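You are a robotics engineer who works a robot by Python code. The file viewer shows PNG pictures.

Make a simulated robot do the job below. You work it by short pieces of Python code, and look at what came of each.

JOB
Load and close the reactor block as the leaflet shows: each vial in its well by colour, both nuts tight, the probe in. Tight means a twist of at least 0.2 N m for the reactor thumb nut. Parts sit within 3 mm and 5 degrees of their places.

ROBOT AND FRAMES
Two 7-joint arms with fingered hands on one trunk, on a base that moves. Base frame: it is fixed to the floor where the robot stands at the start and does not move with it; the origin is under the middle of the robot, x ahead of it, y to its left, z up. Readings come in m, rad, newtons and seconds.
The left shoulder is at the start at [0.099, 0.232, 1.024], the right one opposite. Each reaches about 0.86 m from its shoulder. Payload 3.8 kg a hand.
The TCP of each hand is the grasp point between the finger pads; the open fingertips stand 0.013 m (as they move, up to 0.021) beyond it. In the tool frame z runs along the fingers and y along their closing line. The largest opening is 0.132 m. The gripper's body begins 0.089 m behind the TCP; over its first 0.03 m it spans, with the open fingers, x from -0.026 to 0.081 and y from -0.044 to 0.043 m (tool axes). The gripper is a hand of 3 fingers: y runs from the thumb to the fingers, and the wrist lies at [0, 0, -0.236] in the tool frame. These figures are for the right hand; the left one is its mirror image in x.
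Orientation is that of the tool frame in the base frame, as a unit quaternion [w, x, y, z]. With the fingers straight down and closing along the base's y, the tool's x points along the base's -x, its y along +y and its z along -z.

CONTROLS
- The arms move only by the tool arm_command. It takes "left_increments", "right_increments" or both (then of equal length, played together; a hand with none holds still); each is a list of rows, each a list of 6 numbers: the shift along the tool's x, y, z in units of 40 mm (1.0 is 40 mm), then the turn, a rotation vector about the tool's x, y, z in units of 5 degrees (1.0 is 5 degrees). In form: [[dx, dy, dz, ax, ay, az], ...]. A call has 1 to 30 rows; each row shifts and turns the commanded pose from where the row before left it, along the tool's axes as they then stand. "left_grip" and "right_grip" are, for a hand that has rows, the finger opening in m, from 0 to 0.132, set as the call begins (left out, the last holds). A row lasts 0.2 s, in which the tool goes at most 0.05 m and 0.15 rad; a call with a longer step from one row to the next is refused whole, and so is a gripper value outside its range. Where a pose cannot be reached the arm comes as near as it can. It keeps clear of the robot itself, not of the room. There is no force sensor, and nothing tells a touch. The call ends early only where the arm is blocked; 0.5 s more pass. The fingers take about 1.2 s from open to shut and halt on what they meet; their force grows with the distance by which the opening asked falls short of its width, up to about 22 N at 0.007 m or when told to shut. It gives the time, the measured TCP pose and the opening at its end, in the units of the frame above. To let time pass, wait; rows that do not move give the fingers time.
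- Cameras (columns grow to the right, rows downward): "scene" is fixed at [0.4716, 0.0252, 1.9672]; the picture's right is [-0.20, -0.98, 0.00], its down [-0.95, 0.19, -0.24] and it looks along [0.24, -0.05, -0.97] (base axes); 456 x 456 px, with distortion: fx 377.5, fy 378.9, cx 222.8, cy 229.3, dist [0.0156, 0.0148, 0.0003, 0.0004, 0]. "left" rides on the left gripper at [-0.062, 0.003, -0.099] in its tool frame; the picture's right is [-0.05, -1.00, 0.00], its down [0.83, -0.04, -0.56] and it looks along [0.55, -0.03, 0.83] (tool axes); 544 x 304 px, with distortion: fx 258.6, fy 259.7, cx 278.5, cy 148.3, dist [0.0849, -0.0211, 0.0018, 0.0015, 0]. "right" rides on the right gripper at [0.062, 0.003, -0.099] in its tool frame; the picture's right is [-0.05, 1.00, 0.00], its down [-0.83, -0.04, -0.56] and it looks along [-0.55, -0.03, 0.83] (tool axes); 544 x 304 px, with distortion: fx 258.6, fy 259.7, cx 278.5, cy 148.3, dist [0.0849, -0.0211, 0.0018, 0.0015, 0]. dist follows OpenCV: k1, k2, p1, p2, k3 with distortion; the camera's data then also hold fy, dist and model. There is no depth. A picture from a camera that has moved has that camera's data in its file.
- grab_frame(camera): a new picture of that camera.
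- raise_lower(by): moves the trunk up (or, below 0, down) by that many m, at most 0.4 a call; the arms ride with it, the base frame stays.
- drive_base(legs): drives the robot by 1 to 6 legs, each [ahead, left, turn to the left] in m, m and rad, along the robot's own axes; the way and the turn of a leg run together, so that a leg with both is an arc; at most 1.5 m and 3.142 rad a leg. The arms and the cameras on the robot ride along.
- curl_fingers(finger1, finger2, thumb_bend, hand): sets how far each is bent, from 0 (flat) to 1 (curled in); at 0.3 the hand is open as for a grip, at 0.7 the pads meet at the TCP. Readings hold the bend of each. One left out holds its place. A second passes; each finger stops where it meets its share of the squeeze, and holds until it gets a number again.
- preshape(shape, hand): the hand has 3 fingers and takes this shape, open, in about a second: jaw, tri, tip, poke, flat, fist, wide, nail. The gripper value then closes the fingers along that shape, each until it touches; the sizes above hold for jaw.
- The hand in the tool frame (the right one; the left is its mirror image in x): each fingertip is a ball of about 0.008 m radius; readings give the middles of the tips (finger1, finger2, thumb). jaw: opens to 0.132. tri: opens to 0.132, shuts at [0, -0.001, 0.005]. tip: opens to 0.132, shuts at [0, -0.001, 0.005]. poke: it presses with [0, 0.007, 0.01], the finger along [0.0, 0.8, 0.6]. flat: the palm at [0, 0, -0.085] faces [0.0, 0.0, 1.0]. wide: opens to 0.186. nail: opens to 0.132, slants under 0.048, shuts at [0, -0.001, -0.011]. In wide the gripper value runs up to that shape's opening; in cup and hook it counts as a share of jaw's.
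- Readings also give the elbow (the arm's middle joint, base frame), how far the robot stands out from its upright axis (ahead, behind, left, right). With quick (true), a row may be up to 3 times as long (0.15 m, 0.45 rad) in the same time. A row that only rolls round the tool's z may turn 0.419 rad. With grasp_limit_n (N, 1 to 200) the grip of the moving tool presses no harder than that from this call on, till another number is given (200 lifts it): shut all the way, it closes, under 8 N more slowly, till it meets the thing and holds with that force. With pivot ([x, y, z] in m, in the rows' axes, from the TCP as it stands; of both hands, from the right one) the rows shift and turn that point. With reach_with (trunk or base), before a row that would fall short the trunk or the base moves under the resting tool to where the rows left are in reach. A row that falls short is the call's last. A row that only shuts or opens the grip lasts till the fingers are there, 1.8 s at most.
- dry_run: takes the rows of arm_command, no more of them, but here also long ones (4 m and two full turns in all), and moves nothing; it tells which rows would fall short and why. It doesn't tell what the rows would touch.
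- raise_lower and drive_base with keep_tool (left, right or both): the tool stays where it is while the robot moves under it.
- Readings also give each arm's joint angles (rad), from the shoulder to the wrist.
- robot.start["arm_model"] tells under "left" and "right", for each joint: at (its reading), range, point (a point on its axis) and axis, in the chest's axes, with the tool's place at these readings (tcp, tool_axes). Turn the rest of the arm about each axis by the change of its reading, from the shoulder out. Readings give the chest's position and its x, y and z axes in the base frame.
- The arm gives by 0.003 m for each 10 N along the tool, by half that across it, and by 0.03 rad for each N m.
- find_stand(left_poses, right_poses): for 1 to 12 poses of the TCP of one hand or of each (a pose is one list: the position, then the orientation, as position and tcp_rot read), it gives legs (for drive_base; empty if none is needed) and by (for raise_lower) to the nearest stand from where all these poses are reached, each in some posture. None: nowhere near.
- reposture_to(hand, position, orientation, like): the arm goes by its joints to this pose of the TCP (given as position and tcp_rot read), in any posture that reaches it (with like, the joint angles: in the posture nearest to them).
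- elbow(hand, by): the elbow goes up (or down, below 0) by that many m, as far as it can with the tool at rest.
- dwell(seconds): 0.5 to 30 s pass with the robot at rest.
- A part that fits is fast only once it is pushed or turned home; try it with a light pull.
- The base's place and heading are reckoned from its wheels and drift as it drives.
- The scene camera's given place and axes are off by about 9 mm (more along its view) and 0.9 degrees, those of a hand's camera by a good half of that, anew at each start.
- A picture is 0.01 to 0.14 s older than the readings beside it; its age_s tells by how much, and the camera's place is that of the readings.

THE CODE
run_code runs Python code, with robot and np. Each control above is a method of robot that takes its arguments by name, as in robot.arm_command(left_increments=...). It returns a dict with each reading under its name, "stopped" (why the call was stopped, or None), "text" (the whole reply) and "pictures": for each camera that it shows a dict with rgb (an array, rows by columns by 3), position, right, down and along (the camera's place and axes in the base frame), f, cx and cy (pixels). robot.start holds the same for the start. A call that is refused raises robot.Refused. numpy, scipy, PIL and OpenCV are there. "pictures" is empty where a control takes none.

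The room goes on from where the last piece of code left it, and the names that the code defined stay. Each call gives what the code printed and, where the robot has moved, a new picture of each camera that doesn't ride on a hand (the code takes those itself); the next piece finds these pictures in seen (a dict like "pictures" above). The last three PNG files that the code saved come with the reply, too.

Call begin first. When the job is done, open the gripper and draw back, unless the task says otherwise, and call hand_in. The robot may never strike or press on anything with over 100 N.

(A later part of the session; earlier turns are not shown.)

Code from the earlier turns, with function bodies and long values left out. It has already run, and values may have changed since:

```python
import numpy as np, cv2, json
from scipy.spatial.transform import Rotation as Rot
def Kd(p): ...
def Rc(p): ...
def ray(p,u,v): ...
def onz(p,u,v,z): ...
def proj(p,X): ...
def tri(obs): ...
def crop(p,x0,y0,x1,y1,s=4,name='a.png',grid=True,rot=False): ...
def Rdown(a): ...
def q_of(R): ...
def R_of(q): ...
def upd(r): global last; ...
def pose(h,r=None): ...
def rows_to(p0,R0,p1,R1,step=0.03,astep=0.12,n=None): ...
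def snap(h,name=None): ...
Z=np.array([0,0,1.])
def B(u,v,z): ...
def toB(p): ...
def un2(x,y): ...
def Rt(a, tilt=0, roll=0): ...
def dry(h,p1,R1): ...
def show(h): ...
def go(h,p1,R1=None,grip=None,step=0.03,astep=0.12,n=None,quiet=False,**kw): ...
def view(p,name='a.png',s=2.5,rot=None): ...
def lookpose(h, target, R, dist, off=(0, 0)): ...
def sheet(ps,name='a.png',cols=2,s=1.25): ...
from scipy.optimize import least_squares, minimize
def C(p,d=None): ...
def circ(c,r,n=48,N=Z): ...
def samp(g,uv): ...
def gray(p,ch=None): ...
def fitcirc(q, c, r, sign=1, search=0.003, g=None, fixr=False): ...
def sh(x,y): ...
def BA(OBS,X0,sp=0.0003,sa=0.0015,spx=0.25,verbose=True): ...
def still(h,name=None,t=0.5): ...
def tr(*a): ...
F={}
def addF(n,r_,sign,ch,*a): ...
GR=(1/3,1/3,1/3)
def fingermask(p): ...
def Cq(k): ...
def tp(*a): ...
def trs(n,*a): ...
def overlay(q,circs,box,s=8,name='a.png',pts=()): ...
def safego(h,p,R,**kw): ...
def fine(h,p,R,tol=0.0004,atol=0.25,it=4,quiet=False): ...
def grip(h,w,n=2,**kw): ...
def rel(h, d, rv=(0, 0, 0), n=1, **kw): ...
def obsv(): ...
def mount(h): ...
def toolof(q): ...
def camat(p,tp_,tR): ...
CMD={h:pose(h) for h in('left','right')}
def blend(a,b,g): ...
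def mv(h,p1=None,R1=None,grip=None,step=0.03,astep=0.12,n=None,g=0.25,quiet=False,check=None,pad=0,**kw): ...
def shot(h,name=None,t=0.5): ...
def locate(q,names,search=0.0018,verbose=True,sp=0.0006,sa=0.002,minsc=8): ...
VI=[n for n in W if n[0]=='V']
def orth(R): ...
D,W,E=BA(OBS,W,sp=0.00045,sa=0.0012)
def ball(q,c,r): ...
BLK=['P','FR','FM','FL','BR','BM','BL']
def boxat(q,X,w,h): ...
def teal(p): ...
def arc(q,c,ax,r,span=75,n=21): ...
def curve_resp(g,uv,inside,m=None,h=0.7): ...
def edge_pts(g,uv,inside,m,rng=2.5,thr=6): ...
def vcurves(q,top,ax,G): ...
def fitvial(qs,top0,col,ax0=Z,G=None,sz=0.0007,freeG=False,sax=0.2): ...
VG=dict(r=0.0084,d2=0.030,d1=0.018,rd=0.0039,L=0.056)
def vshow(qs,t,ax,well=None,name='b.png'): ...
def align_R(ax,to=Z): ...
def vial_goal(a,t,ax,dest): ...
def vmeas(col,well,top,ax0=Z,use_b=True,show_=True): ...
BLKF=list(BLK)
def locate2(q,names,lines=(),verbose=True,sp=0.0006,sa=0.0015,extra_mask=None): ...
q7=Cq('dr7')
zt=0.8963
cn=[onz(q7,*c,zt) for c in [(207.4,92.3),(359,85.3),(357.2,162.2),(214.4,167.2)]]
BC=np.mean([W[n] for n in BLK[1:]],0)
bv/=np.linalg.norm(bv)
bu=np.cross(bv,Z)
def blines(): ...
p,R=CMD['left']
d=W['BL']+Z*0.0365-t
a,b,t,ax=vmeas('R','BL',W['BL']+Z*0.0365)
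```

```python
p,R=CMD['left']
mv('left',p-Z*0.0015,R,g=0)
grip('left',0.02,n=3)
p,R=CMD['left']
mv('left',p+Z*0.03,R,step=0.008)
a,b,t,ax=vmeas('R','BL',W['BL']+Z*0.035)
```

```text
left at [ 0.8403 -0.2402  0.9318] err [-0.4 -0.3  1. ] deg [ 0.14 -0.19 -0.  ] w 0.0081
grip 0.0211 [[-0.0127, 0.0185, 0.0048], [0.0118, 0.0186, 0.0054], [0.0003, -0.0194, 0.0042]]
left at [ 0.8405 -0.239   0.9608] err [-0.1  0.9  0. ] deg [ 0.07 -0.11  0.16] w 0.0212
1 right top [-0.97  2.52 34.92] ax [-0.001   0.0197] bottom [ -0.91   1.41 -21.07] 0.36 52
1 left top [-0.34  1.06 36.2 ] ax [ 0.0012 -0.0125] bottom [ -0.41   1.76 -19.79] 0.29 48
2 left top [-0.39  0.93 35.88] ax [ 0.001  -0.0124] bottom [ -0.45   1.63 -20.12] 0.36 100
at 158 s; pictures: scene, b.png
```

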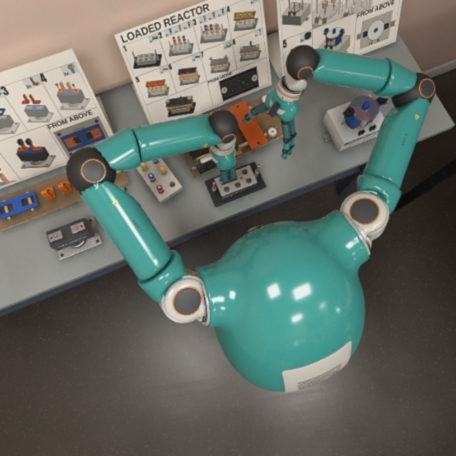

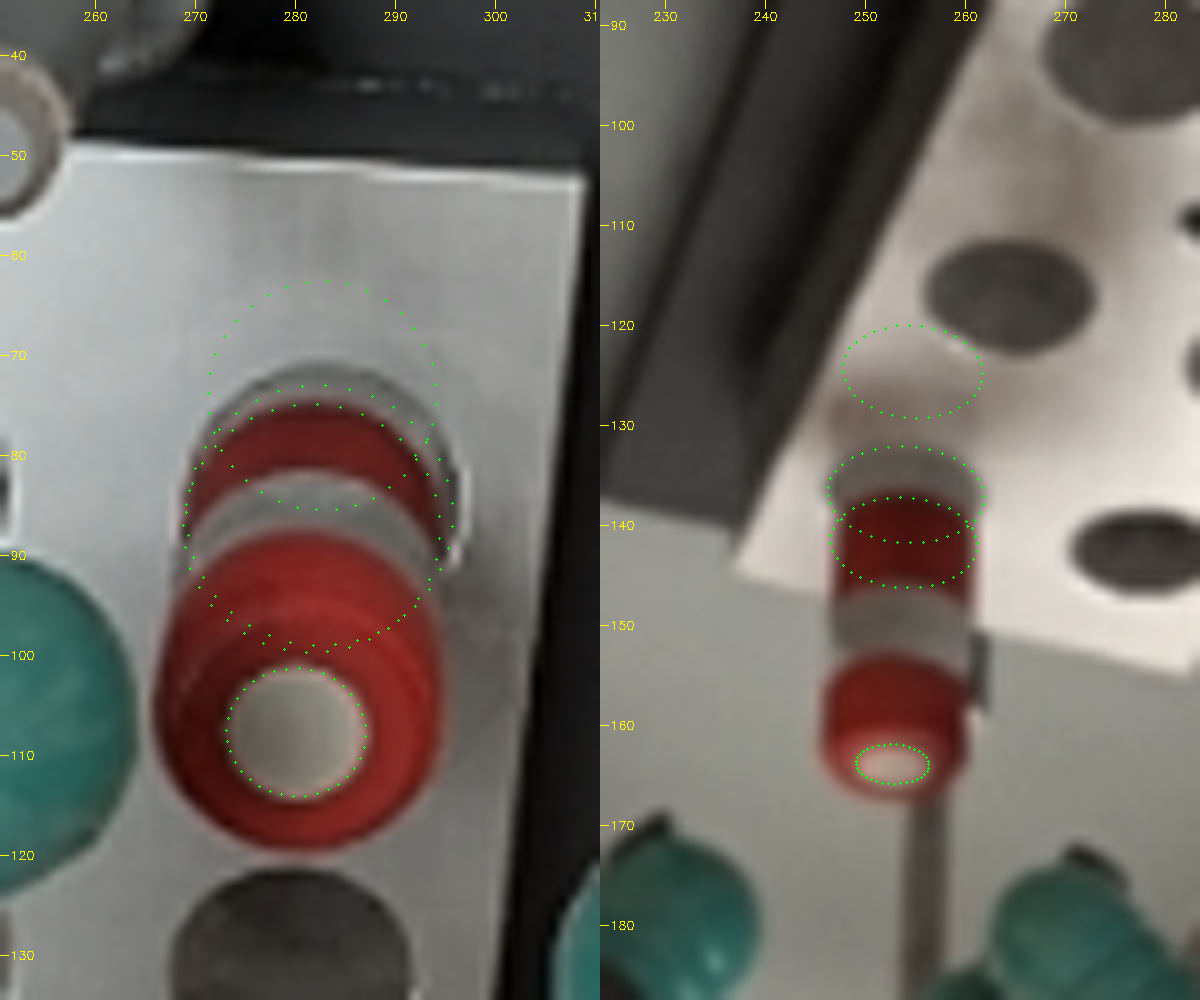

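```python
VI.remove('VR1'); BLKF.remove('BL')
YO=0.0028
def pickvial(n,a_):
    p,R=CMD['left']
    if p[2]<1.0: mv('left',np.r_[p[:2],1.01],R,step=0.02,quiet=True)
    R=Rt(a_); tgt=W[n]-R@np.array([0,YO,0])-Z*0.0005
    mv('left',tgt+Z*0.085,R,grip=0.028,quiet=True)
    mv('left',tgt+Z*0.022,R,step=0.015,quiet=True)
    q=locate(shot('left'),VI); CMD['left']=toolof(q); print('hover err',toB(CMD['left'][0]-tgt)*1e3)
    mv('left',tgt,R,step=0.008,g=0)
    q=locate(shot('left'),VI); e=toolof(q)[0]-tgt; print('grasp err',toB(e)*1e3)
    if np.linalg.norm(e)>0.0018: raise RuntimeError('off')
    r=grip('left',0.0,n=3,grasp_limit_n=8)
    if not 0.005<r['left_grip_width']<0.013: raise RuntimeError('grip')
    VI.remove(n)
    mv('left',tgt+Z*0.025,R,step=0.006,quiet=True)
    mv('left',tgt+Z*0.105,R,step=0.02,quiet=True)
def vmeas(col,well,top,ax0=Z,show_=True):
    a=locate2(shot('left'),[n for n in BLKF if n!=well]+['Y1','Y2','Y3','Y4'],blines());b=locate2(shot('right'),[n for n in BLKF if n!=well]+['Y1','Y2','Y3','Y4','Yn'],blines())
    for qs in([b],[a],[a,b]):
        t,ax,g,rms,N=fitvial(qs,top,col,ax0,sz=0.001); print(len(qs),qs[0]['h'],'top',np.round(toB(t-W[well])*1e3,2),'ax',toB(ax)[:2],'bottom',np.round(toB(t-ax*VG['L']-W[well])*1e3,2),round(rms,2),N)
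    if show_: vshow([a,b],t,ax,well)
    return a,b,t,ax
def hovervial(col,well,a_):
    R=Rt(a_); off=R@np.array([0,YO,0])
    mv('left',W[well]-off+Z*0.134,R,quiet=True)
    mv('left',W[well]-off+Z*0.068,R,step=0.015)
    a,b,t,ax=vmeas(col,well,W[well]+Z*0.0685)
    CMD['left']=toolof(a); p,R=vial_goal(a,t,ax,W[well]+Z*0.004)
    mv('left',p,R,step=0.005,g=0)
    return vmeas(col,well,W[well]+Z*0.060)
pickvial('VY1',238)
a,b,t,ax=hovervial('Y','BM',270)
```

```text
locate left ['VY1', 'VB1', 'VB2'] rms 0.09 d [ 0.6  0.4  0.1 -0.3  0.5  0.9]
hover err [-0.1433 -0.3862 22.3938]
left at [ 0.9351 -0.0873  0.9242] err [ 0.3 -0.  -0.6] deg [ 0.11  0.05 -0.08] w 0.0288
locate left ['VY1', 'VB1', 'VB2'] rms 0.11 d [-0.   0.4 -0.3  0.  -0.1  0.3]
grasp err [ 0.1398 -0.0573  0.1898]
grip 0.0081 [[-0.0123, 0.011, 0.0047], [0.0116, 0.0135, 0.0049], [0.0006, -0.0116, 0.0043]]
left at [ 0.8408 -0.2761  0.9641] err [ 0.  -0.6 -0.2] deg [ 0.09  0.07 -0.17] w 0.0078
locate left 223 med 0.2 d [ 0.3  0.1 -0.3  0.  -0.4  1. ]
locate right 384 med 0.1 d [-0.9 -0.6  1.2  0.2 -0.2 -0.7]
1 right top [ 0.27 -2.33 68.45] ax [-0.0359 -0.0256] bottom [ 2.28 -0.9  12.5 ] 0.56 49
1 left top [ 0.03 -1.12 68.39] ax [-0.0246 -0.0064] bottom [ 1.41 -0.76 12.4 ] 0.24 36
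2 left top [ 0.03 -1.3  68.05] ax [-0.0297 -0.0044] bottom [ 1.69 -1.06 12.07] 0.34 79
left at [ 0.8404 -0.2756  0.9555] err [-0.9 -1.  -0.6] deg [ 0.12 -0.24  0.23] w 0.0078
locate left 216 med 0.2 d [ 1.1 -0.3 -0.5  0.2 -0.3 -0. ]
locate right 372 med 0.1 d [-0.9 -0.5  1.1  0.1 -0.1 -0.6]
1 right top [-0.03  0.51 59.84] ax [-0.0197 -0.0043] bottom [1.07 0.75 3.85] 0.32 51
1 left top [ 0.34 -0.22 59.99] ax [ 0.0008 -0.0066] bottom [0.3  0.15 3.99] 0.21 36
2 left top [ 0.34 -0.07 60.24] ax [-0.0028 -0.0039] bottom [0.5  0.14 4.24] 0.31 88
at 175 s; pictures: scene, b.png
```

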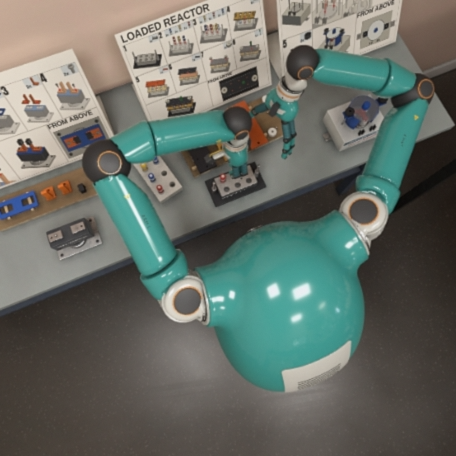

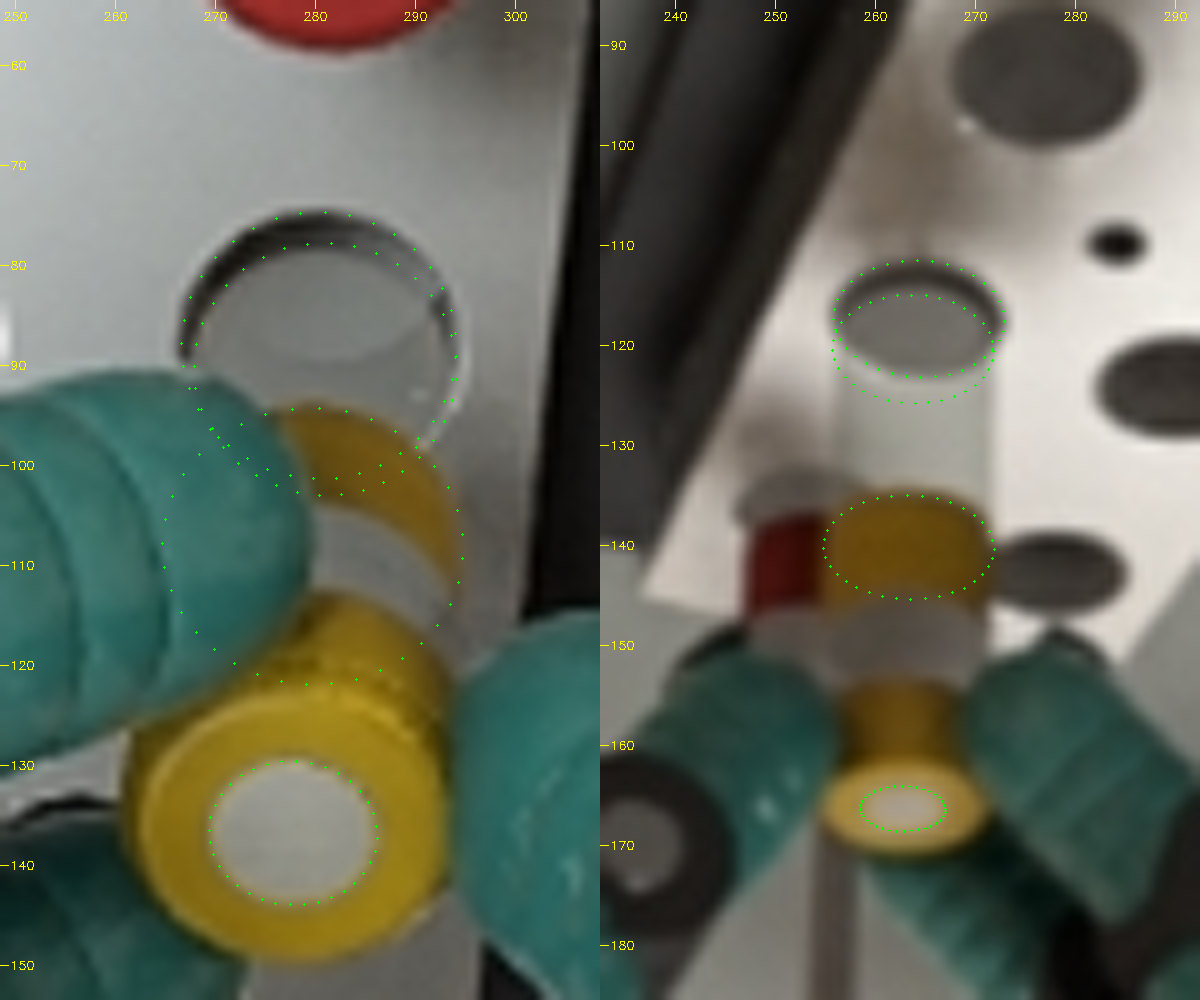

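```python
def insertvial(col,well,t,ax):
    bot=t-ax*VG['L']; d=W[well]-bot
    if np.linalg.norm(d[:2])>0.0016: raise RuntimeError('too far off')
    p,R=CMD['left']
    mv('left',p+np.r_[d[:2],-0.0015],R,g=0,quiet=True)
    p,R=CMD['left']; mv('left',np.r_[p[:2],p[2]+d[2]+0.0015-0.005],R,step=0.002,g=0)
    a,b,t,ax=vmeas(col,well,W[well]+Z*0.051)
    if t[2]-W[well][2]>0.0535 or np.linalg.norm(ax[:2])>0.06: raise RuntimeError('not in')
    p,R=CMD['left']; mv('left',p+W[well]+Z*0.0362-t,R,step=0.003,g=0)
    a,b,t,ax=vmeas(col,well,W[well]+Z*0.0365)
    if t[2]-W[well][2]>0.0385: raise RuntimeError('not down')
    grip('left',0.019,n=3)
    p,R=CMD['left']; mv('left',p+Z*0.03,R,step=0.008)
    BLKF.remove(well)
    a,b,t,ax=vmeas(col,well,W[well]+Z*0.036); sheet([a,b],'c.png',cols=2,s=1.25)
insertvial('Y','BM',t,ax)
pickvial('VB2',220)
R=Rt(295,-20); mv('right',lookpose('right',B(0.825,-0.305,0.93),R,0.26),R)
a,b,t,ax=hovervial('B','BR',270)
```

```text
left at [ 0.8414 -0.2734  0.9461] err [ 0.6  1.3 -0.7] deg [ 0.12 -0.24  0.23] w 0.0067
locate left 220 med 0.2 d [ 0.3  0.3  0.7 -0.7 -1.6 -0.9]
locate right 354 med 0.1 d [-0.9 -0.5  1.2  0.4 -0.2 -0.7]
1 right top [ 0.85 -0.33 50.77] ax [ 0.0076 -0.0136] bottom [ 0.43  0.43 -5.22] 0.43 46
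1 left top [ 0.93  0.53 50.82] ax [ 0.029  -0.0053] bottom [-0.69  0.83 -5.15] 0.16 35
2 left top [ 0.9   0.27 50.39] ax [ 0.023 -0.006] bottom [-0.38  0.61 -5.59] 0.41 81
left at [ 0.8408 -0.2749  0.9328] err [0.9 0.  0.2] deg [ 0.12 -0.24  0.23] w 0.0068
locate left 216 med 0.2 d [-0.   0.1  0.6 -0.5 -1.1  0.8]
locate right 331 med 0.1 d [-0.9 -0.6  1.1 -0.2 -0.3 -0.5]
1 right top [-0.67  0.47 36.43] ax [0.0067 0.0292] bottom [ -1.04  -1.17 -19.55] 0.42 43
1 left top [-0.59 -0.14 36.51] ax [-0.0014  0.0084] bottom [ -0.51  -0.61 -19.49] 0.17 35
2 left top [-0.59 -0.02 36.69] ax [-0.      0.0105] bottom [ -0.59  -0.6  -19.31] 0.33 78
grip 0.018 [[-0.0116, 0.0179, 0.0064], [0.012, 0.0183, 0.0051], [0.0001, -0.0189, 0.005]]
left at [ 0.84   -0.2754  0.9617] err [ 0.1 -0.4 -0.9] deg [ 0.12 -0.24  0.23] w 0.018
locate left 261 med 0.2 d [ 1.   0.3 -0.2 -0.2 -0.3  0.2]
locate right 390 med 0.1 d [-1.  -0.5  1.1  0.3  0.  -0.7]
1 right top [-0.56  0.12 35.63] ax [ 0.0055 -0.0021] bottom [ -0.86   0.24 -20.37] 0.46 52
1 left top [-0.5  -0.64 36.22] ax [ 0.0028 -0.007 ] bottom [ -0.66  -0.25 -19.78] 0.28 51
2 left top [-0.48 -0.63 36.23] ax [ 0.003  -0.0068] bottom [ -0.65  -0.25 -19.77] 0.4 103
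locate left ['VY2', 'VB2'] rms 0.03 d [ 0.   1.   0.1 -1.1  0.  -0.1]
hover err [-0.9244  0.6118 22.5079]
left at [ 0.9766 -0.0782  0.924 ] err [-0.5 -0.1 -1.1] deg [-0.28 -0.31  0.19] w 0.027
locate left ['VB2'] rms 0.02 d [ 0.4  0.2  0.  -0.2  0.5  0. ]
grasp err [-0.2611 -0.7948  0.181 ]
grip 0.0072 [[-0.0119, 0.0129, 0.0049], [0.0119, 0.0116, 0.0055], [0.0004, -0.0115, 0.0042]]
right at [ 0.8692 -0.413   1.0139] err [-1.5  0.2  2. ] deg [ 0.02  0.06 -0.15] w 0.1316
left at [ 0.84   -0.3108  0.9633] err [-0.7  0.7 -1. ] deg [-0.16  0.02 -0.09] w 0.0072
locate left 246 med 0.21 d [ 0.5 -0.1 -0.1  0.1 -0.7  1.4]
locate right 307 med 0.1 d [-0.4 -0.4  0.4  0.  -0.4 -0.1]
1 right top [-0.86 -0.15 68.49] ax [-0.0295  0.0023] bottom [ 0.79 -0.28 12.51] 0.24 53
1 left top [-1.04  1.01 68.61] ax [-0.0105 -0.0062] bottom [-0.45  1.36 12.61] 0.17 38
2 left top [-1.05  0.59 67.88] ax [-0.0168 -0.007 ] bottom [-0.1   0.98 11.89] 0.26 90
left at [ 0.8417 -0.3136  0.9544] err [ 0.  -1.9 -1.3] deg [ 0.14 -0.13  0.06] w 0.0072
locate left 228 med 0.28 d [ 0.3 -0.1 -0.9  1.  -0.5  0.2]
locate right 303 med 0.1 d [-0.4 -0.3  0.3  0.3 -0.3 -0.3]
1 right top [-0.1  -1.44 60.05] ax [-0.0031 -0.0096] bottom [ 0.07 -0.9   4.05] 0.22 52
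1 left top [-0.09 -0.85 60.2 ] ax [ 0.0035 -0.0047] bottom [-0.28 -0.59  4.2 ] 0.17 36
2 left top [-0.11 -1.08 59.82] ax [ 0.0015 -0.0067] bottom [-0.19 -0.7   3.82] 0.22 88
at 202 s; pictures: scene, c.png, b.png
```

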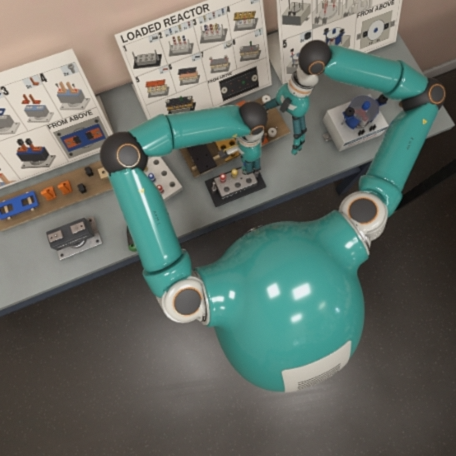

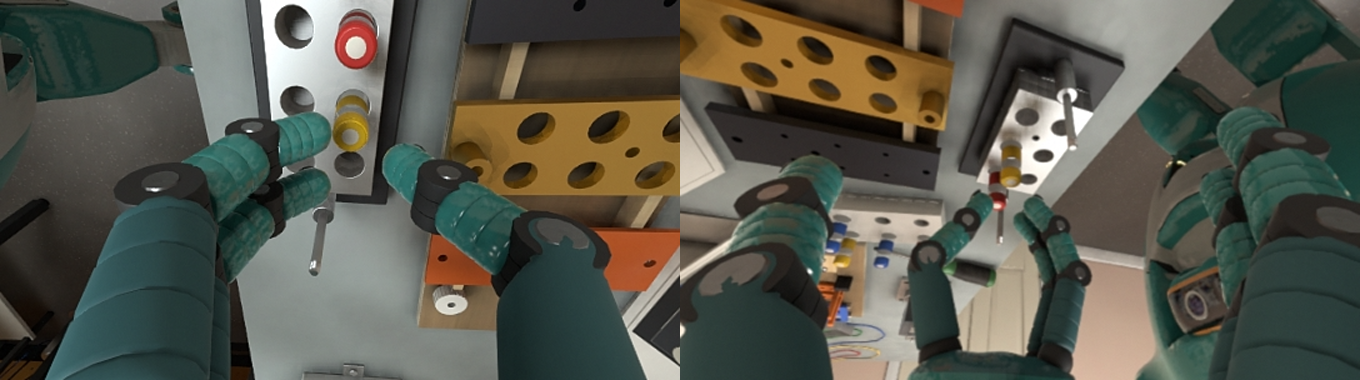

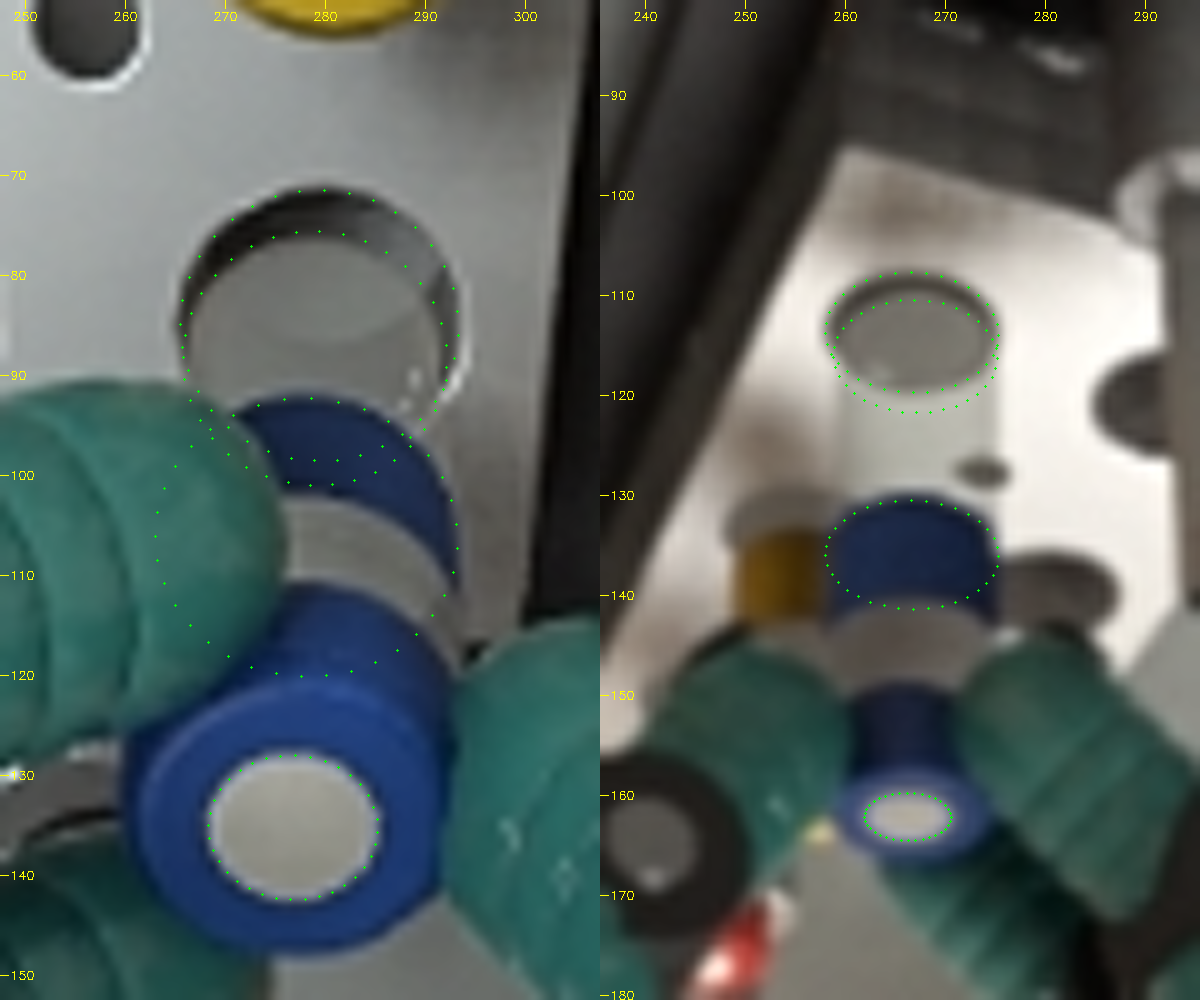

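```python
insertvial('B','BR',t,ax)
pickvial('VR2',238)
R=Rt(258,-20); mv('right',lookpose('right',B(0.815,-0.29,0.93),R,0.27),R); show('right')
a,b,t,ax=hovervial('R','FM',222)
```

```text
left at [ 0.8415 -0.3117  0.9476] err [-0.4 -0.7  0.7] deg [ 0.15 -0.13  0.14] w 0.0072
locate left 219 med 0.3 d [ 0.1  0.1 -0.   0.2 -0.8  1. ]
locate right 269 med 0.1 d [-0.4 -0.2  0.3  0.6 -0.3 -0.4]
1 right top [-0.84 -0.   51.01] ax [-0.0081 -0.0049] bottom [-0.39  0.27 -4.99] 0.31 52
1 left top [-0.7  -0.05 51.22] ax [ 0.0001 -0.008 ] bottom [-0.71  0.4  -4.78] 0.17 37
2 left top [-0.72 -0.12 51.08] ax [-0.0022 -0.0081] bottom [-0.6   0.33 -4.92] 0.28 89
left at [ 0.8421 -0.3108  0.9316] err [-0.5  0.  -0.4] deg [ 0.14 -0.13 -0.03] w 0.0073
locate left 190 med 0.29 d [ 0.2  0.4  0.3 -0.   0.1 -0.3]
locate right 240 med 0.1 d [-0.3 -0.3  0.5  0.3 -0.7  0.1]
1 right top [-0.26  0.45 36.45] ax [-0.0075  0.0053] bottom [  0.17   0.15 -19.55] 0.46 48
1 left top [-0.03  0.51 36.77] ax [ 0.0001 -0.0034] bottom [ -0.04   0.7  -19.23] 0.23 37
2 left top [-0.06  0.35 36.5 ] ax [-0.0014 -0.0041] bottom [  0.02   0.58 -19.5 ] 0.39 85
grip 0.0177 [[-0.0121, 0.0175, 0.0043], [0.0124, 0.0175, 0.0046], [-0.0002, -0.0187, 0.0041]]
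left at [ 0.8424 -0.3122  0.9616] err [-0.2 -1.3 -0.4] deg [ 0.23 -0.06 -0.03] w 0.0177
locate left 245 med 0.21 d [ 0.5 -0.2 -0.3  0.3 -0.8 -0.1]
locate right 309 med 0.1 d [-0.4 -0.3  0.3  0.4 -0.3 -0.4]
1 right top [-0.25  0.81 35.84] ax [-0.0061  0.0115] bottom [  0.09   0.17 -20.15] 0.32 52
1 left top [ 0.02  0.23 36.19] ax [ 0.0022 -0.0018] bottom [ -0.11   0.33 -19.81] 0.23 46
2 left top [ 0.    0.26 36.22] ax [ 0.0016 -0.0007] bottom [ -0.08   0.3  -19.78] 0.28 98
locate left ['VR2', 'VB1'] rms 0.04 d [-0.1 -0.   0.   0.1 -0.2  0.3]
hover err [-1.3703  0.3233 22.6484]
left at [ 0.8828 -0.0591  0.9256] err [-0.4 -1.   0.8] deg [ 0.3  -0.12  0.34] w 0.0272
locate left ['VR2', 'VB1'] rms 0.04 d [ 0.1 -0.3 -0.2  0.5  0.1  0.2]
grasp err [-0.31   -0.7789  0.5183]
grip 0.0065 [[-0.012, 0.0126, 0.0059], [0.0122, 0.012, 0.0052], [0.0002, -0.0108, 0.004]]
right at [ 0.7843 -0.4126  1.0177] err [-0.2 -0.9 -0.1] deg [-0.4  -0.11 -0.15] w 0.1316
right uvz [ 0.7843 -0.4126  1.0177] x [-0.1972 -0.921  -0.336 ] z [ 0.0738  0.3278 -0.9419] w 0.1316 j [1.883, 1.676, -0.789, 2.471, 2.171, -1.374, -1.581]
left at [ 0.81   -0.2776  0.9633] err [ 0.1 -0.  -0.9] deg [-0.25  0.05 -0.01] w 0.0071
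locate left 115 med 0.27 d [ 0.2  0.5 -1.2 -0.4  0.   1.3]
locate right 306 med 0.19 d [-0.1 -0.1 -0.  -0.5  0.2  0.9]
1 right top [-0.12  1.15 68.61] ax [0.0268 0.0249] bottom [-1.62 -0.25 12.65] 0.39 53
1 left top [-1.    1.06 68.44] ax [-0.0299  0.0285] bottom [ 0.68 -0.54 12.49] 0.22 40
2 left top [-0.86  1.13 68.63] ax [-0.0247  0.0284] bottom [ 0.52 -0.46 12.67] 0.41 90
left at [ 0.8098 -0.2782  0.956 ] err [-0.9  0.4 -0.4] deg [0.04 0.12 0.03] w 0.0062
locate left 101 med 0.32 d [ 0.3 -0.  -0.3  0.1  0.1  1.2]
locate right 299 med 0.19 d [-0.1 -0.1 -0.  -0.1  0.2  0.5]
1 right top [ 0.89 -1.1  59.99] ax [ 0.0676 -0.0112] bottom [-2.9  -0.48  4.12] 0.39 50
1 left top [ 1.23 -0.22 59.97] ax [ 0.0568 -0.0146] bottom [-1.95  0.59  4.07] 0.2 38
2 left top [ 1.02 -0.39 59.5 ] ax [ 0.0558 -0.0155] bottom [-2.1   0.48  3.6 ] 0.33 88
at 229 s; pictures: scene, c.png, b.png
```

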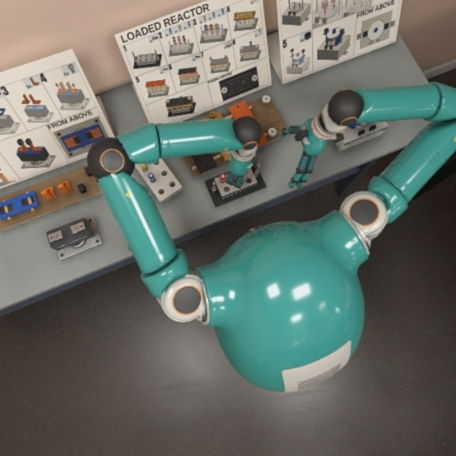

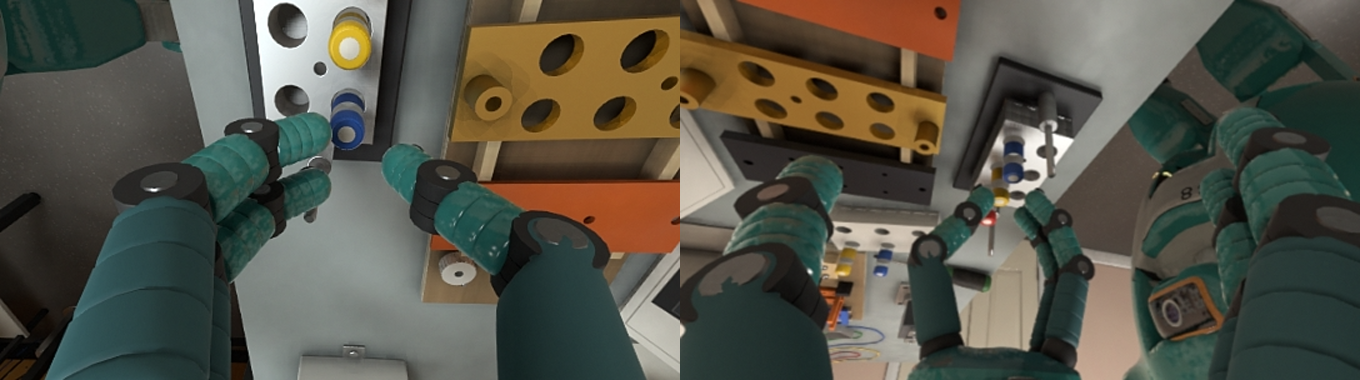

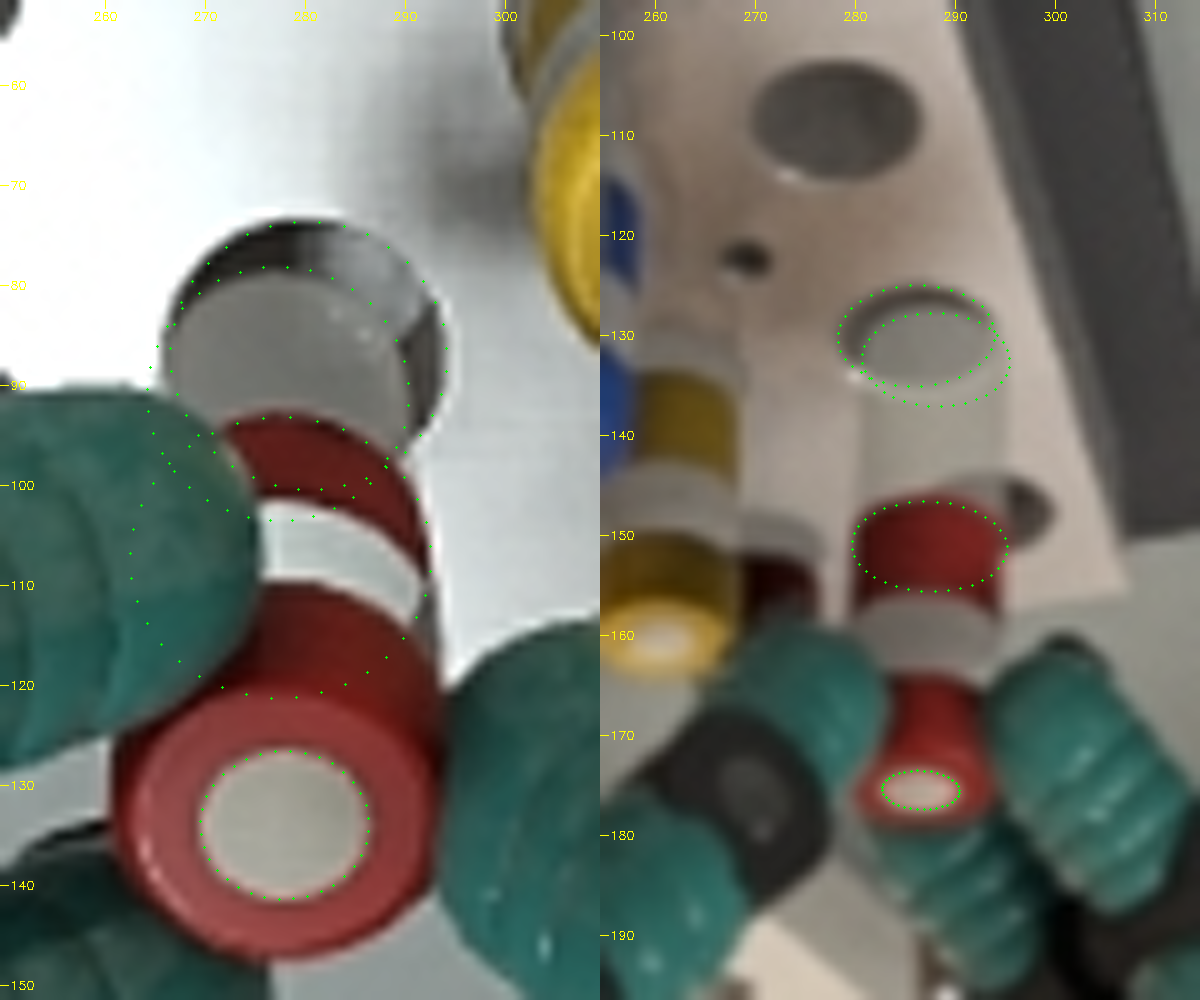

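```python
def realign(col,well,a,t,ax):
    CMD['left']=toolof(a); p,R=vial_goal(a,t,ax,W[well]+Z*0.004)
    mv('left',p,R,step=0.002,g=0)
    return vmeas(col,well,W[well]+Z*0.060)
a,b,t,ax=realign('R','FM',a,t,ax)
```

```text
left at [ 0.8094 -0.2781  0.9562] err [-0.5  0.1 -0.2] deg [0.21 0.2  0.03] w 0.0062
locate left 105 med 0.3 d [-0.1 -0.2 -0.6  0.4 -0.1  0.1]
locate right 299 med 0.18 d [-0.1 -0.1 -0.1 -0.1  0.3  0.5]
1 right top [-0.15  0.81 60.04] ax [0.0116 0.011 ] bottom [-0.8   0.2   4.05] 0.37 52
1 left top [-0.38  0.12 60.1 ] ax [-0.0129 -0.0124] bottom [0.34 0.81 4.11] 0.23 38
2 left top [-0.3   0.2  60.29] ax [-0.0094 -0.0108] bottom [0.23 0.81 4.3 ] 0.38 89
at 231 s; pictures: scene, b.png
```

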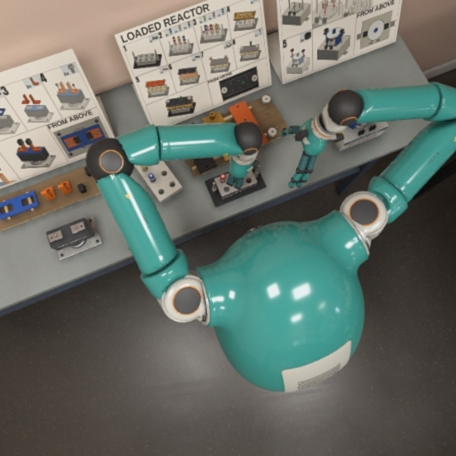

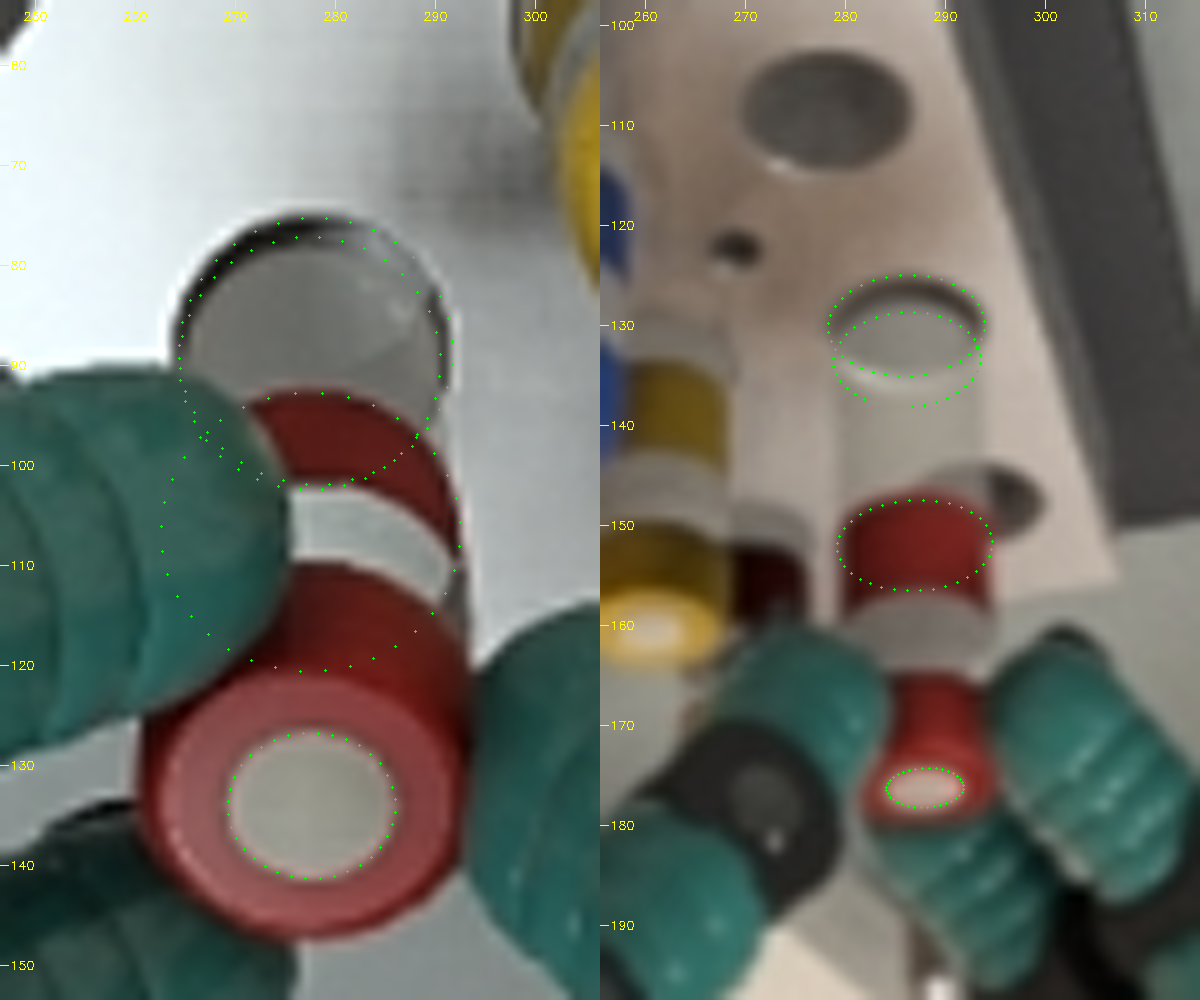

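```python
insertvial('R','FM',t,ax)
pickvial('VB1',232)
a,b,t,ax=hovervial('B','FL',222)
```

```text
left at [ 0.8102 -0.2784  0.9462] err [ 0.5  0.6 -0.9] deg [0.1  0.17 0.03] w 0.006
locate left 101 med 0.31 d [ 0.2  0.2 -1.   0.2  0.2 -0.3]
locate right 287 med 0.18 d [-0.1 -0.1 -0.1 -0.5  0.2  0.9]
1 right top [-0.13  0.11 51.01] ax [ 0.0116 -0.0011] bottom [-0.78  0.18 -4.99] 0.29 51
1 left top [-0.35 -0.25 51.01] ax [-0.0104 -0.0093] bottom [ 0.23  0.27 -4.98] 0.22 38
2 left top [-0.28 -0.19 51.14] ax [-0.007  -0.0096] bottom [ 0.11  0.35 -4.85] 0.32 88
left at [ 0.8103 -0.2783  0.9322] err [0.4 0.4 0.1] deg [0.21 0.2  0.03] w 0.006
locate left 89 med 0.3 d [ 0.  -0.2 -0.7  0.5  0.1 -0.2]
locate right 267 med 0.19 d [-0.1 -0.1 -0.1 -0.3  0.1  0.9]
1 right top [ 0.08  0.09 36.52] ax [-0.0126  0.0106] bottom [  0.79  -0.51 -19.47] 0.29 43
1 left top [ 0.07  0.06 36.49] ax [-0.0066 -0.0066] bottom [  0.44   0.43 -19.51] 0.16 35
2 left top [ 0.07  0.06 36.49] ax [-0.0075 -0.0047] bottom [  0.48   0.33 -19.51] 0.24 78
grip 0.0198 [[-0.0119, 0.0184, 0.0056], [0.0123, 0.0179, 0.0053], [0.0005, -0.0193, 0.0046]]
left at [ 0.809  -0.2791  0.9623] err [-0.9 -0.3  0.2] deg [0.18 0.31 0.03] w 0.0198
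locate left 125 med 0.31 d [-0.2  0.  -0.6  0.1 -0.3  0.4]
locate right 300 med 0.18 d [-0.1 -0.1 -0.1 -0.3  0.3  0.9]
1 right top [ 0.53  0.75 35.94] ax [ 0.02   -0.0097] bottom [ -0.59   1.29 -20.05] 0.33 51
1 left top [ 0.25 -0.18 36.31] ax [-0.0013 -0.0072] bottom [  0.32   0.23 -19.69] 0.18 46
2 left top [ 0.31 -0.11 36.51] ax [ 0.0019 -0.0071] bottom [  0.21   0.29 -19.49] 0.32 96
locate left ['VB1', 'VY2'] rms 0.19 d [-0.   0.3  0.2 -0.8  0.4 -1.3]
hover err [-0.7606 -0.9823 21.2442]
left at [ 0.9265 -0.0487  0.9264] err [ 0.6 -0.1  1.4] deg [-0.07 -0.15  0.04] w 0.0279
locate left ['VB1', 'VY2'] rms 0.21 d [-0.2  0.3  0.8 -0.8  0.2 -1.5]
grasp err [-0.281  -0.0673  1.5244]
grip 0.0081 [[-0.0117, 0.0108, 0.0044], [0.0116, 0.0121, 0.0046], [0.0002, -0.0139, 0.0042]]
left at [ 0.8095 -0.2406  0.9632] err [-0.4  0.9 -1.1] deg [-0.06  0.22 -0.06] w 0.0077
locate left 85 med 0.11 d [ 0.1  0.5 -1.1 -0.6 -0.1  1.1]
locate right 276 med 0.18 d [-0.1 -0.2 -0.1 -0.6  0.3  1. ]
1 right top [-0.52 -2.59 68.59] ax [-0.0148 -0.0086] bottom [ 0.31 -2.11 12.6 ] 0.23 52
1 left top [ 0.28  0.68 68.23] ax [-0.0147  0.007 ] bottom [ 1.1   0.29 12.23] 0.17 35
2 left top [-0.15  0.23 67.15] ax [-0.02    0.0044] bottom [ 0.97 -0.02 11.17] 0.23 87
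left at [ 0.8094 -0.2414  0.9576] err [-0.7 -0.4 -0.8] deg [ 0.13 -0.11 -0.02] w 0.0077
locate left 73 med 0.12 d [-0.1 -0.9 -0.6  0.1 -0.6  0.5]
locate right 276 med 0.18 d [-0.1 -0.2 -0.1 -0.5  0.3  0.9]
1 right top [ 0.07 -1.15 60.08] ax [0.008  0.0109] bottom [-0.38 -1.76  4.08] 0.28 53
1 left top [ 0.2   0.14 59.94] ax [-0.0023 -0.0047] bottom [0.33 0.4  3.94] 0.16 35
2 left top [ 0.01 -0.05 59.47] ax [-0.0045 -0.0043] bottom [0.26 0.19 3.47] 0.26 88
at 257 s; pictures: scene, c.png, b.png
```

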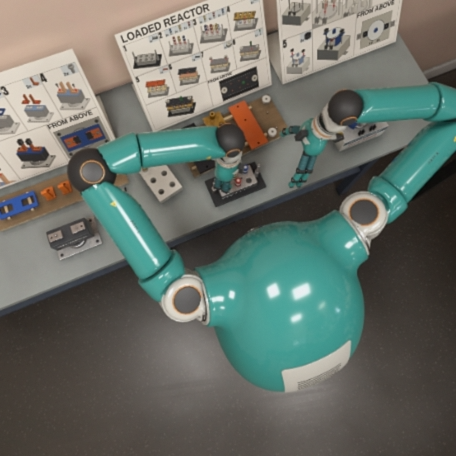

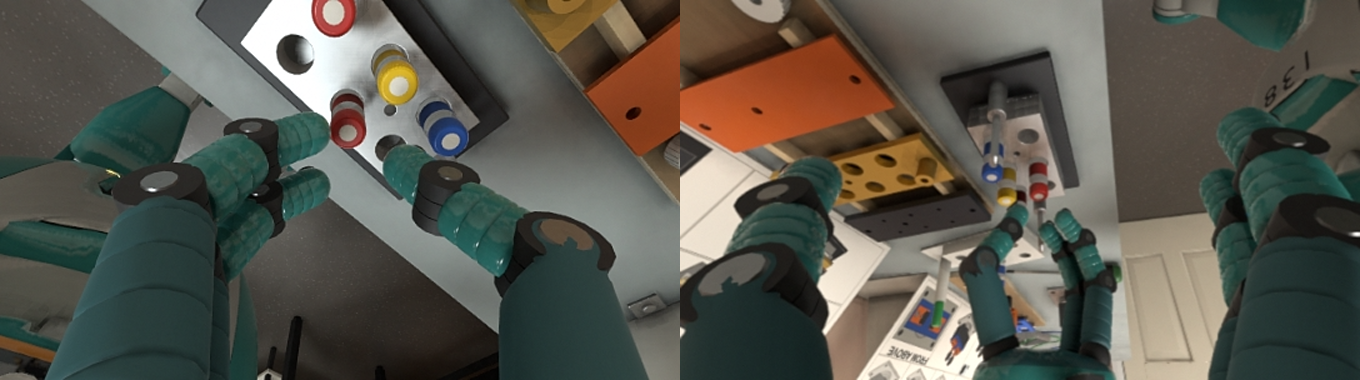

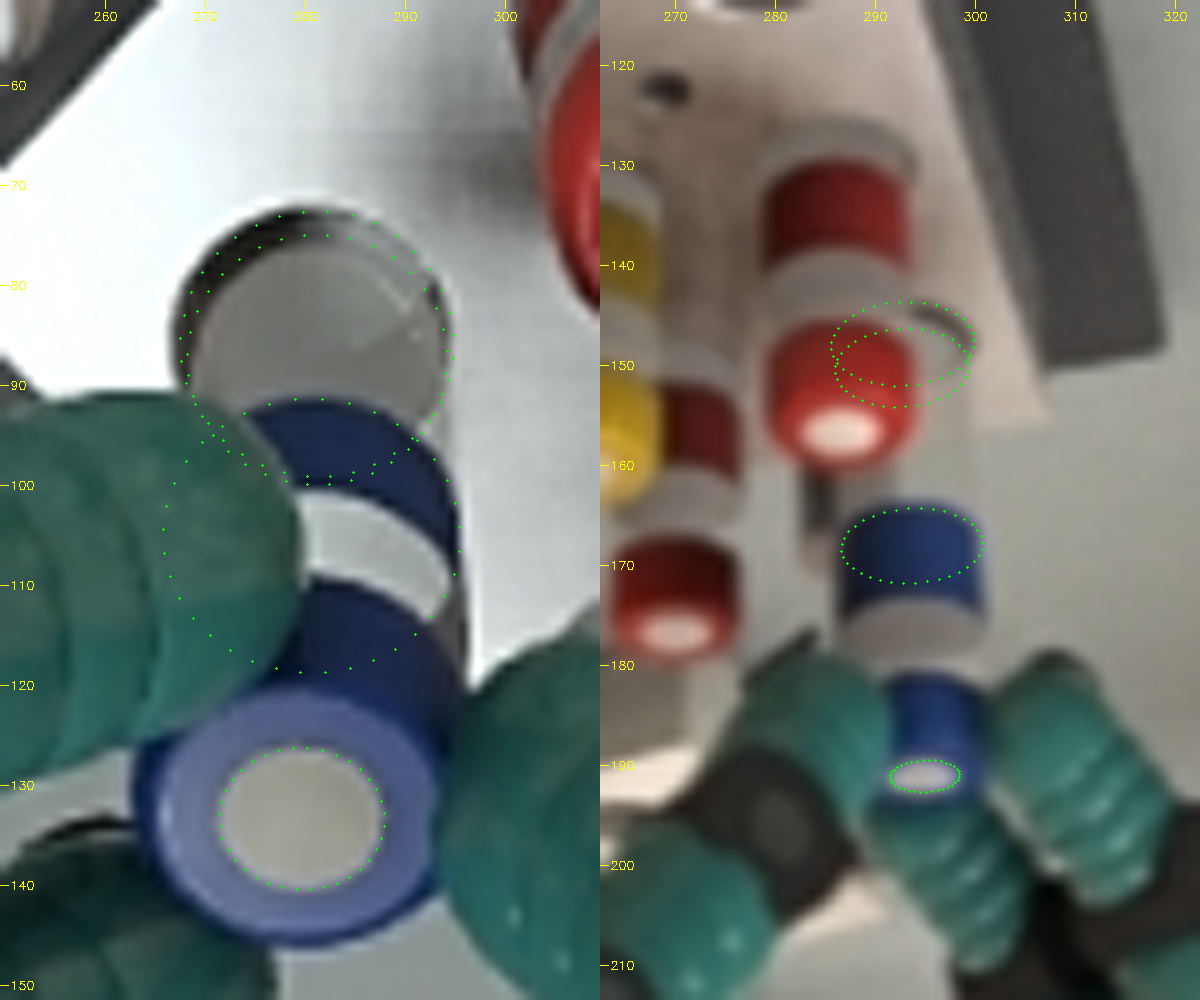

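```python
insertvial('B','FL',t,ax)
p,R=CMD['left']; mv('left',np.r_[p[:2],1.02],R); mv('left',B(0.90,-0.12,1.03),Rt(290))
pickvial('VY2',328)
mv('left',B(0.86,-0.18,1.035),Rt(318))
a,b,t,ax=hovervial('Y','FR',318)
```

```text
left at [ 0.8103 -0.2413  0.9491] err [ 0.5 -0.1 -0.8] deg [ 0.13 -0.11 -0.02] w 0.0077
locate left 63 med 0.15 d [-0.4  0.1 -0.7 -0.2 -0.2  0.5]
locate right 279 med 0.19 d [-0.  -0.1 -0.  -0.1  0.   0.6]
1 right top [ 0.24  0.69 51.05] ax [-0.0038 -0.0296] bottom [ 0.45  2.35 -4.92] 0.4 51
1 left top [-0.11 -0.21 51.05] ax [-0.006  -0.0125] bottom [ 0.23  0.49 -4.94] 0.13 33
2 left top [ 0.08 -0.03 51.48] ax [-0.003  -0.0117] bottom [ 0.25  0.63 -4.52] 0.35 84
left at [ 0.809  -0.2421  0.9334] err [-0.7 -0.9 -1.3] deg [ 0.13 -0.11 -0.02] w 0.0077
locate left 56 med 0.11 d [-0.6  0.1 -2.  -0.1 -0.3  0.4]
locate right 276 med 0.19 d [-0.1 -0.2 -0.1 -0.6  0.2  1.1]
1 right top [-0.57  0.06 36.67] ax [0.0017 0.0288] bottom [ -0.66  -1.55 -19.31] 0.23 34
1 left top [-1.02  0.23 36.54] ax [-0.0057 -0.0095] bottom [ -0.7    0.76 -19.45] 0.13 31
2 left top [-0.94  0.28 36.66] ax [-0.0059 -0.0055] bottom [ -0.61   0.58 -19.34] 0.28 67
grip 0.0195 [[-0.0118, 0.0171, 0.0044], [0.0118, 0.0168, 0.0049], [0.0004, -0.0173, 0.0038]]
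left at [ 0.8097 -0.2419  0.9634] err [-0.  -0.7 -1.3] deg [ 0.13 -0.11 -0.02] w 0.0195
locate left 82 med 0.17 d [-0.3  0.3 -1.3 -0.2 -0.1  0.3]
locate right 278 med 0.19 d [-0.1 -0.2 -0.  -0.4  0.2  0.8]
1 right top [-0.59  0.5  36.03] ax [0.0051 0.0281] bottom [ -0.88  -1.07 -19.95] 0.24 36
1 left top [-0.87  0.28 36.  ] ax [-0.0037 -0.0035] bottom [ -0.66   0.47 -20.  ] 0.13 40
2 left top [-0.8   0.31 36.11] ax [-0.002  -0.0019] bottom [ -0.68   0.41 -19.89] 0.21 76
left at [ 0.808  -0.2423  1.0181] err [-1.7 -0.9 -1.9] deg [-0.02 -0.12 -0.01] w 0.0195
left at [ 0.8991 -0.1195  1.0299] err [-0.9  0.5 -0.1] deg [-0.1   0.24  0.29] w 0.0195
locate left ['VY2'] rms 0.01 d [ 0.1 -0.1 -0.   0.1  0.2  0. ]
hover err [-0.3932  0.0414 22.4887]
left at [ 0.9684 -0.0345  0.9251] err [0.6 0.2 0. ] deg [-0.26 -0.02 -0.32] w 0.0292
locate left ['VY2'] rms 0.03 d [-0.4 -0.6 -0.   0.6 -0.5 -0. ]
grasp err [-0.5784  0.3662  0.4214]
grip 0.0076 [[-0.0119, 0.0105, 0.0048], [0.0122, 0.0121, 0.0045], [-0.0001, -0.0128, 0.0039]]
left at [ 0.8598 -0.1806  1.0354] err [-0.2 -0.6  0.4] deg [-0.26 -0.    0.26] w 0.0069
left at [ 0.8092 -0.309   0.964 ] err [-0.5  0.3 -0.4] deg [0.05 0.1  0.26] w 0.0066
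locate left 70 med 0.12 d [ 0.6  0.3 -0.3 -0.2  0.2  0.8]
locate right 238 med 0.17 d [-0.1 -0.2 -0.1 -0.7  0.1  1. ]
1 right top [ 2.21 -5.65 68.31] ax [ 0.0728 -0.2185] bottom [-1.86  6.59 13.81] 0.47 33
1 left top [ 1.33  0.65 68.48] ax [ 0.0461 -0.0277] bottom [-1.25  2.2  12.56] 0.24 38
2 left top [ 1.75  0.3  67.57] ax [ 0.0497 -0.0331] bottom [-1.03  2.16 11.67] 0.39 66
left at [ 0.8093 -0.3094  0.9564] err [ 1.6 -0.2 -1.1] deg [-0.03  0.19 -0.13] w 0.0075
locate left 67 med 0.1 d [-0.1 -0.5 -0.6  0.5  0.1 -0.3]
locate right 236 med 0.19 d [-0.  -0.2 -0.1 -0.4  0.1  0.6]
1 right top [-0.   -3.66 59.83] ax [-0.0084 -0.1555] bottom [0.47 5.05 4.52] 0.32 34
1 left top [ 0.36  0.02 60.18] ax [0.0016 0.0279] bottom [ 0.28 -1.55  4.2 ] 0.28 36
2 left top [ 0.24  0.12 60.44] ax [0.0041 0.0288] bottom [ 0.01 -1.49  4.46] 0.36 64
at 286 s; pictures: scene, c.png, b.png
```

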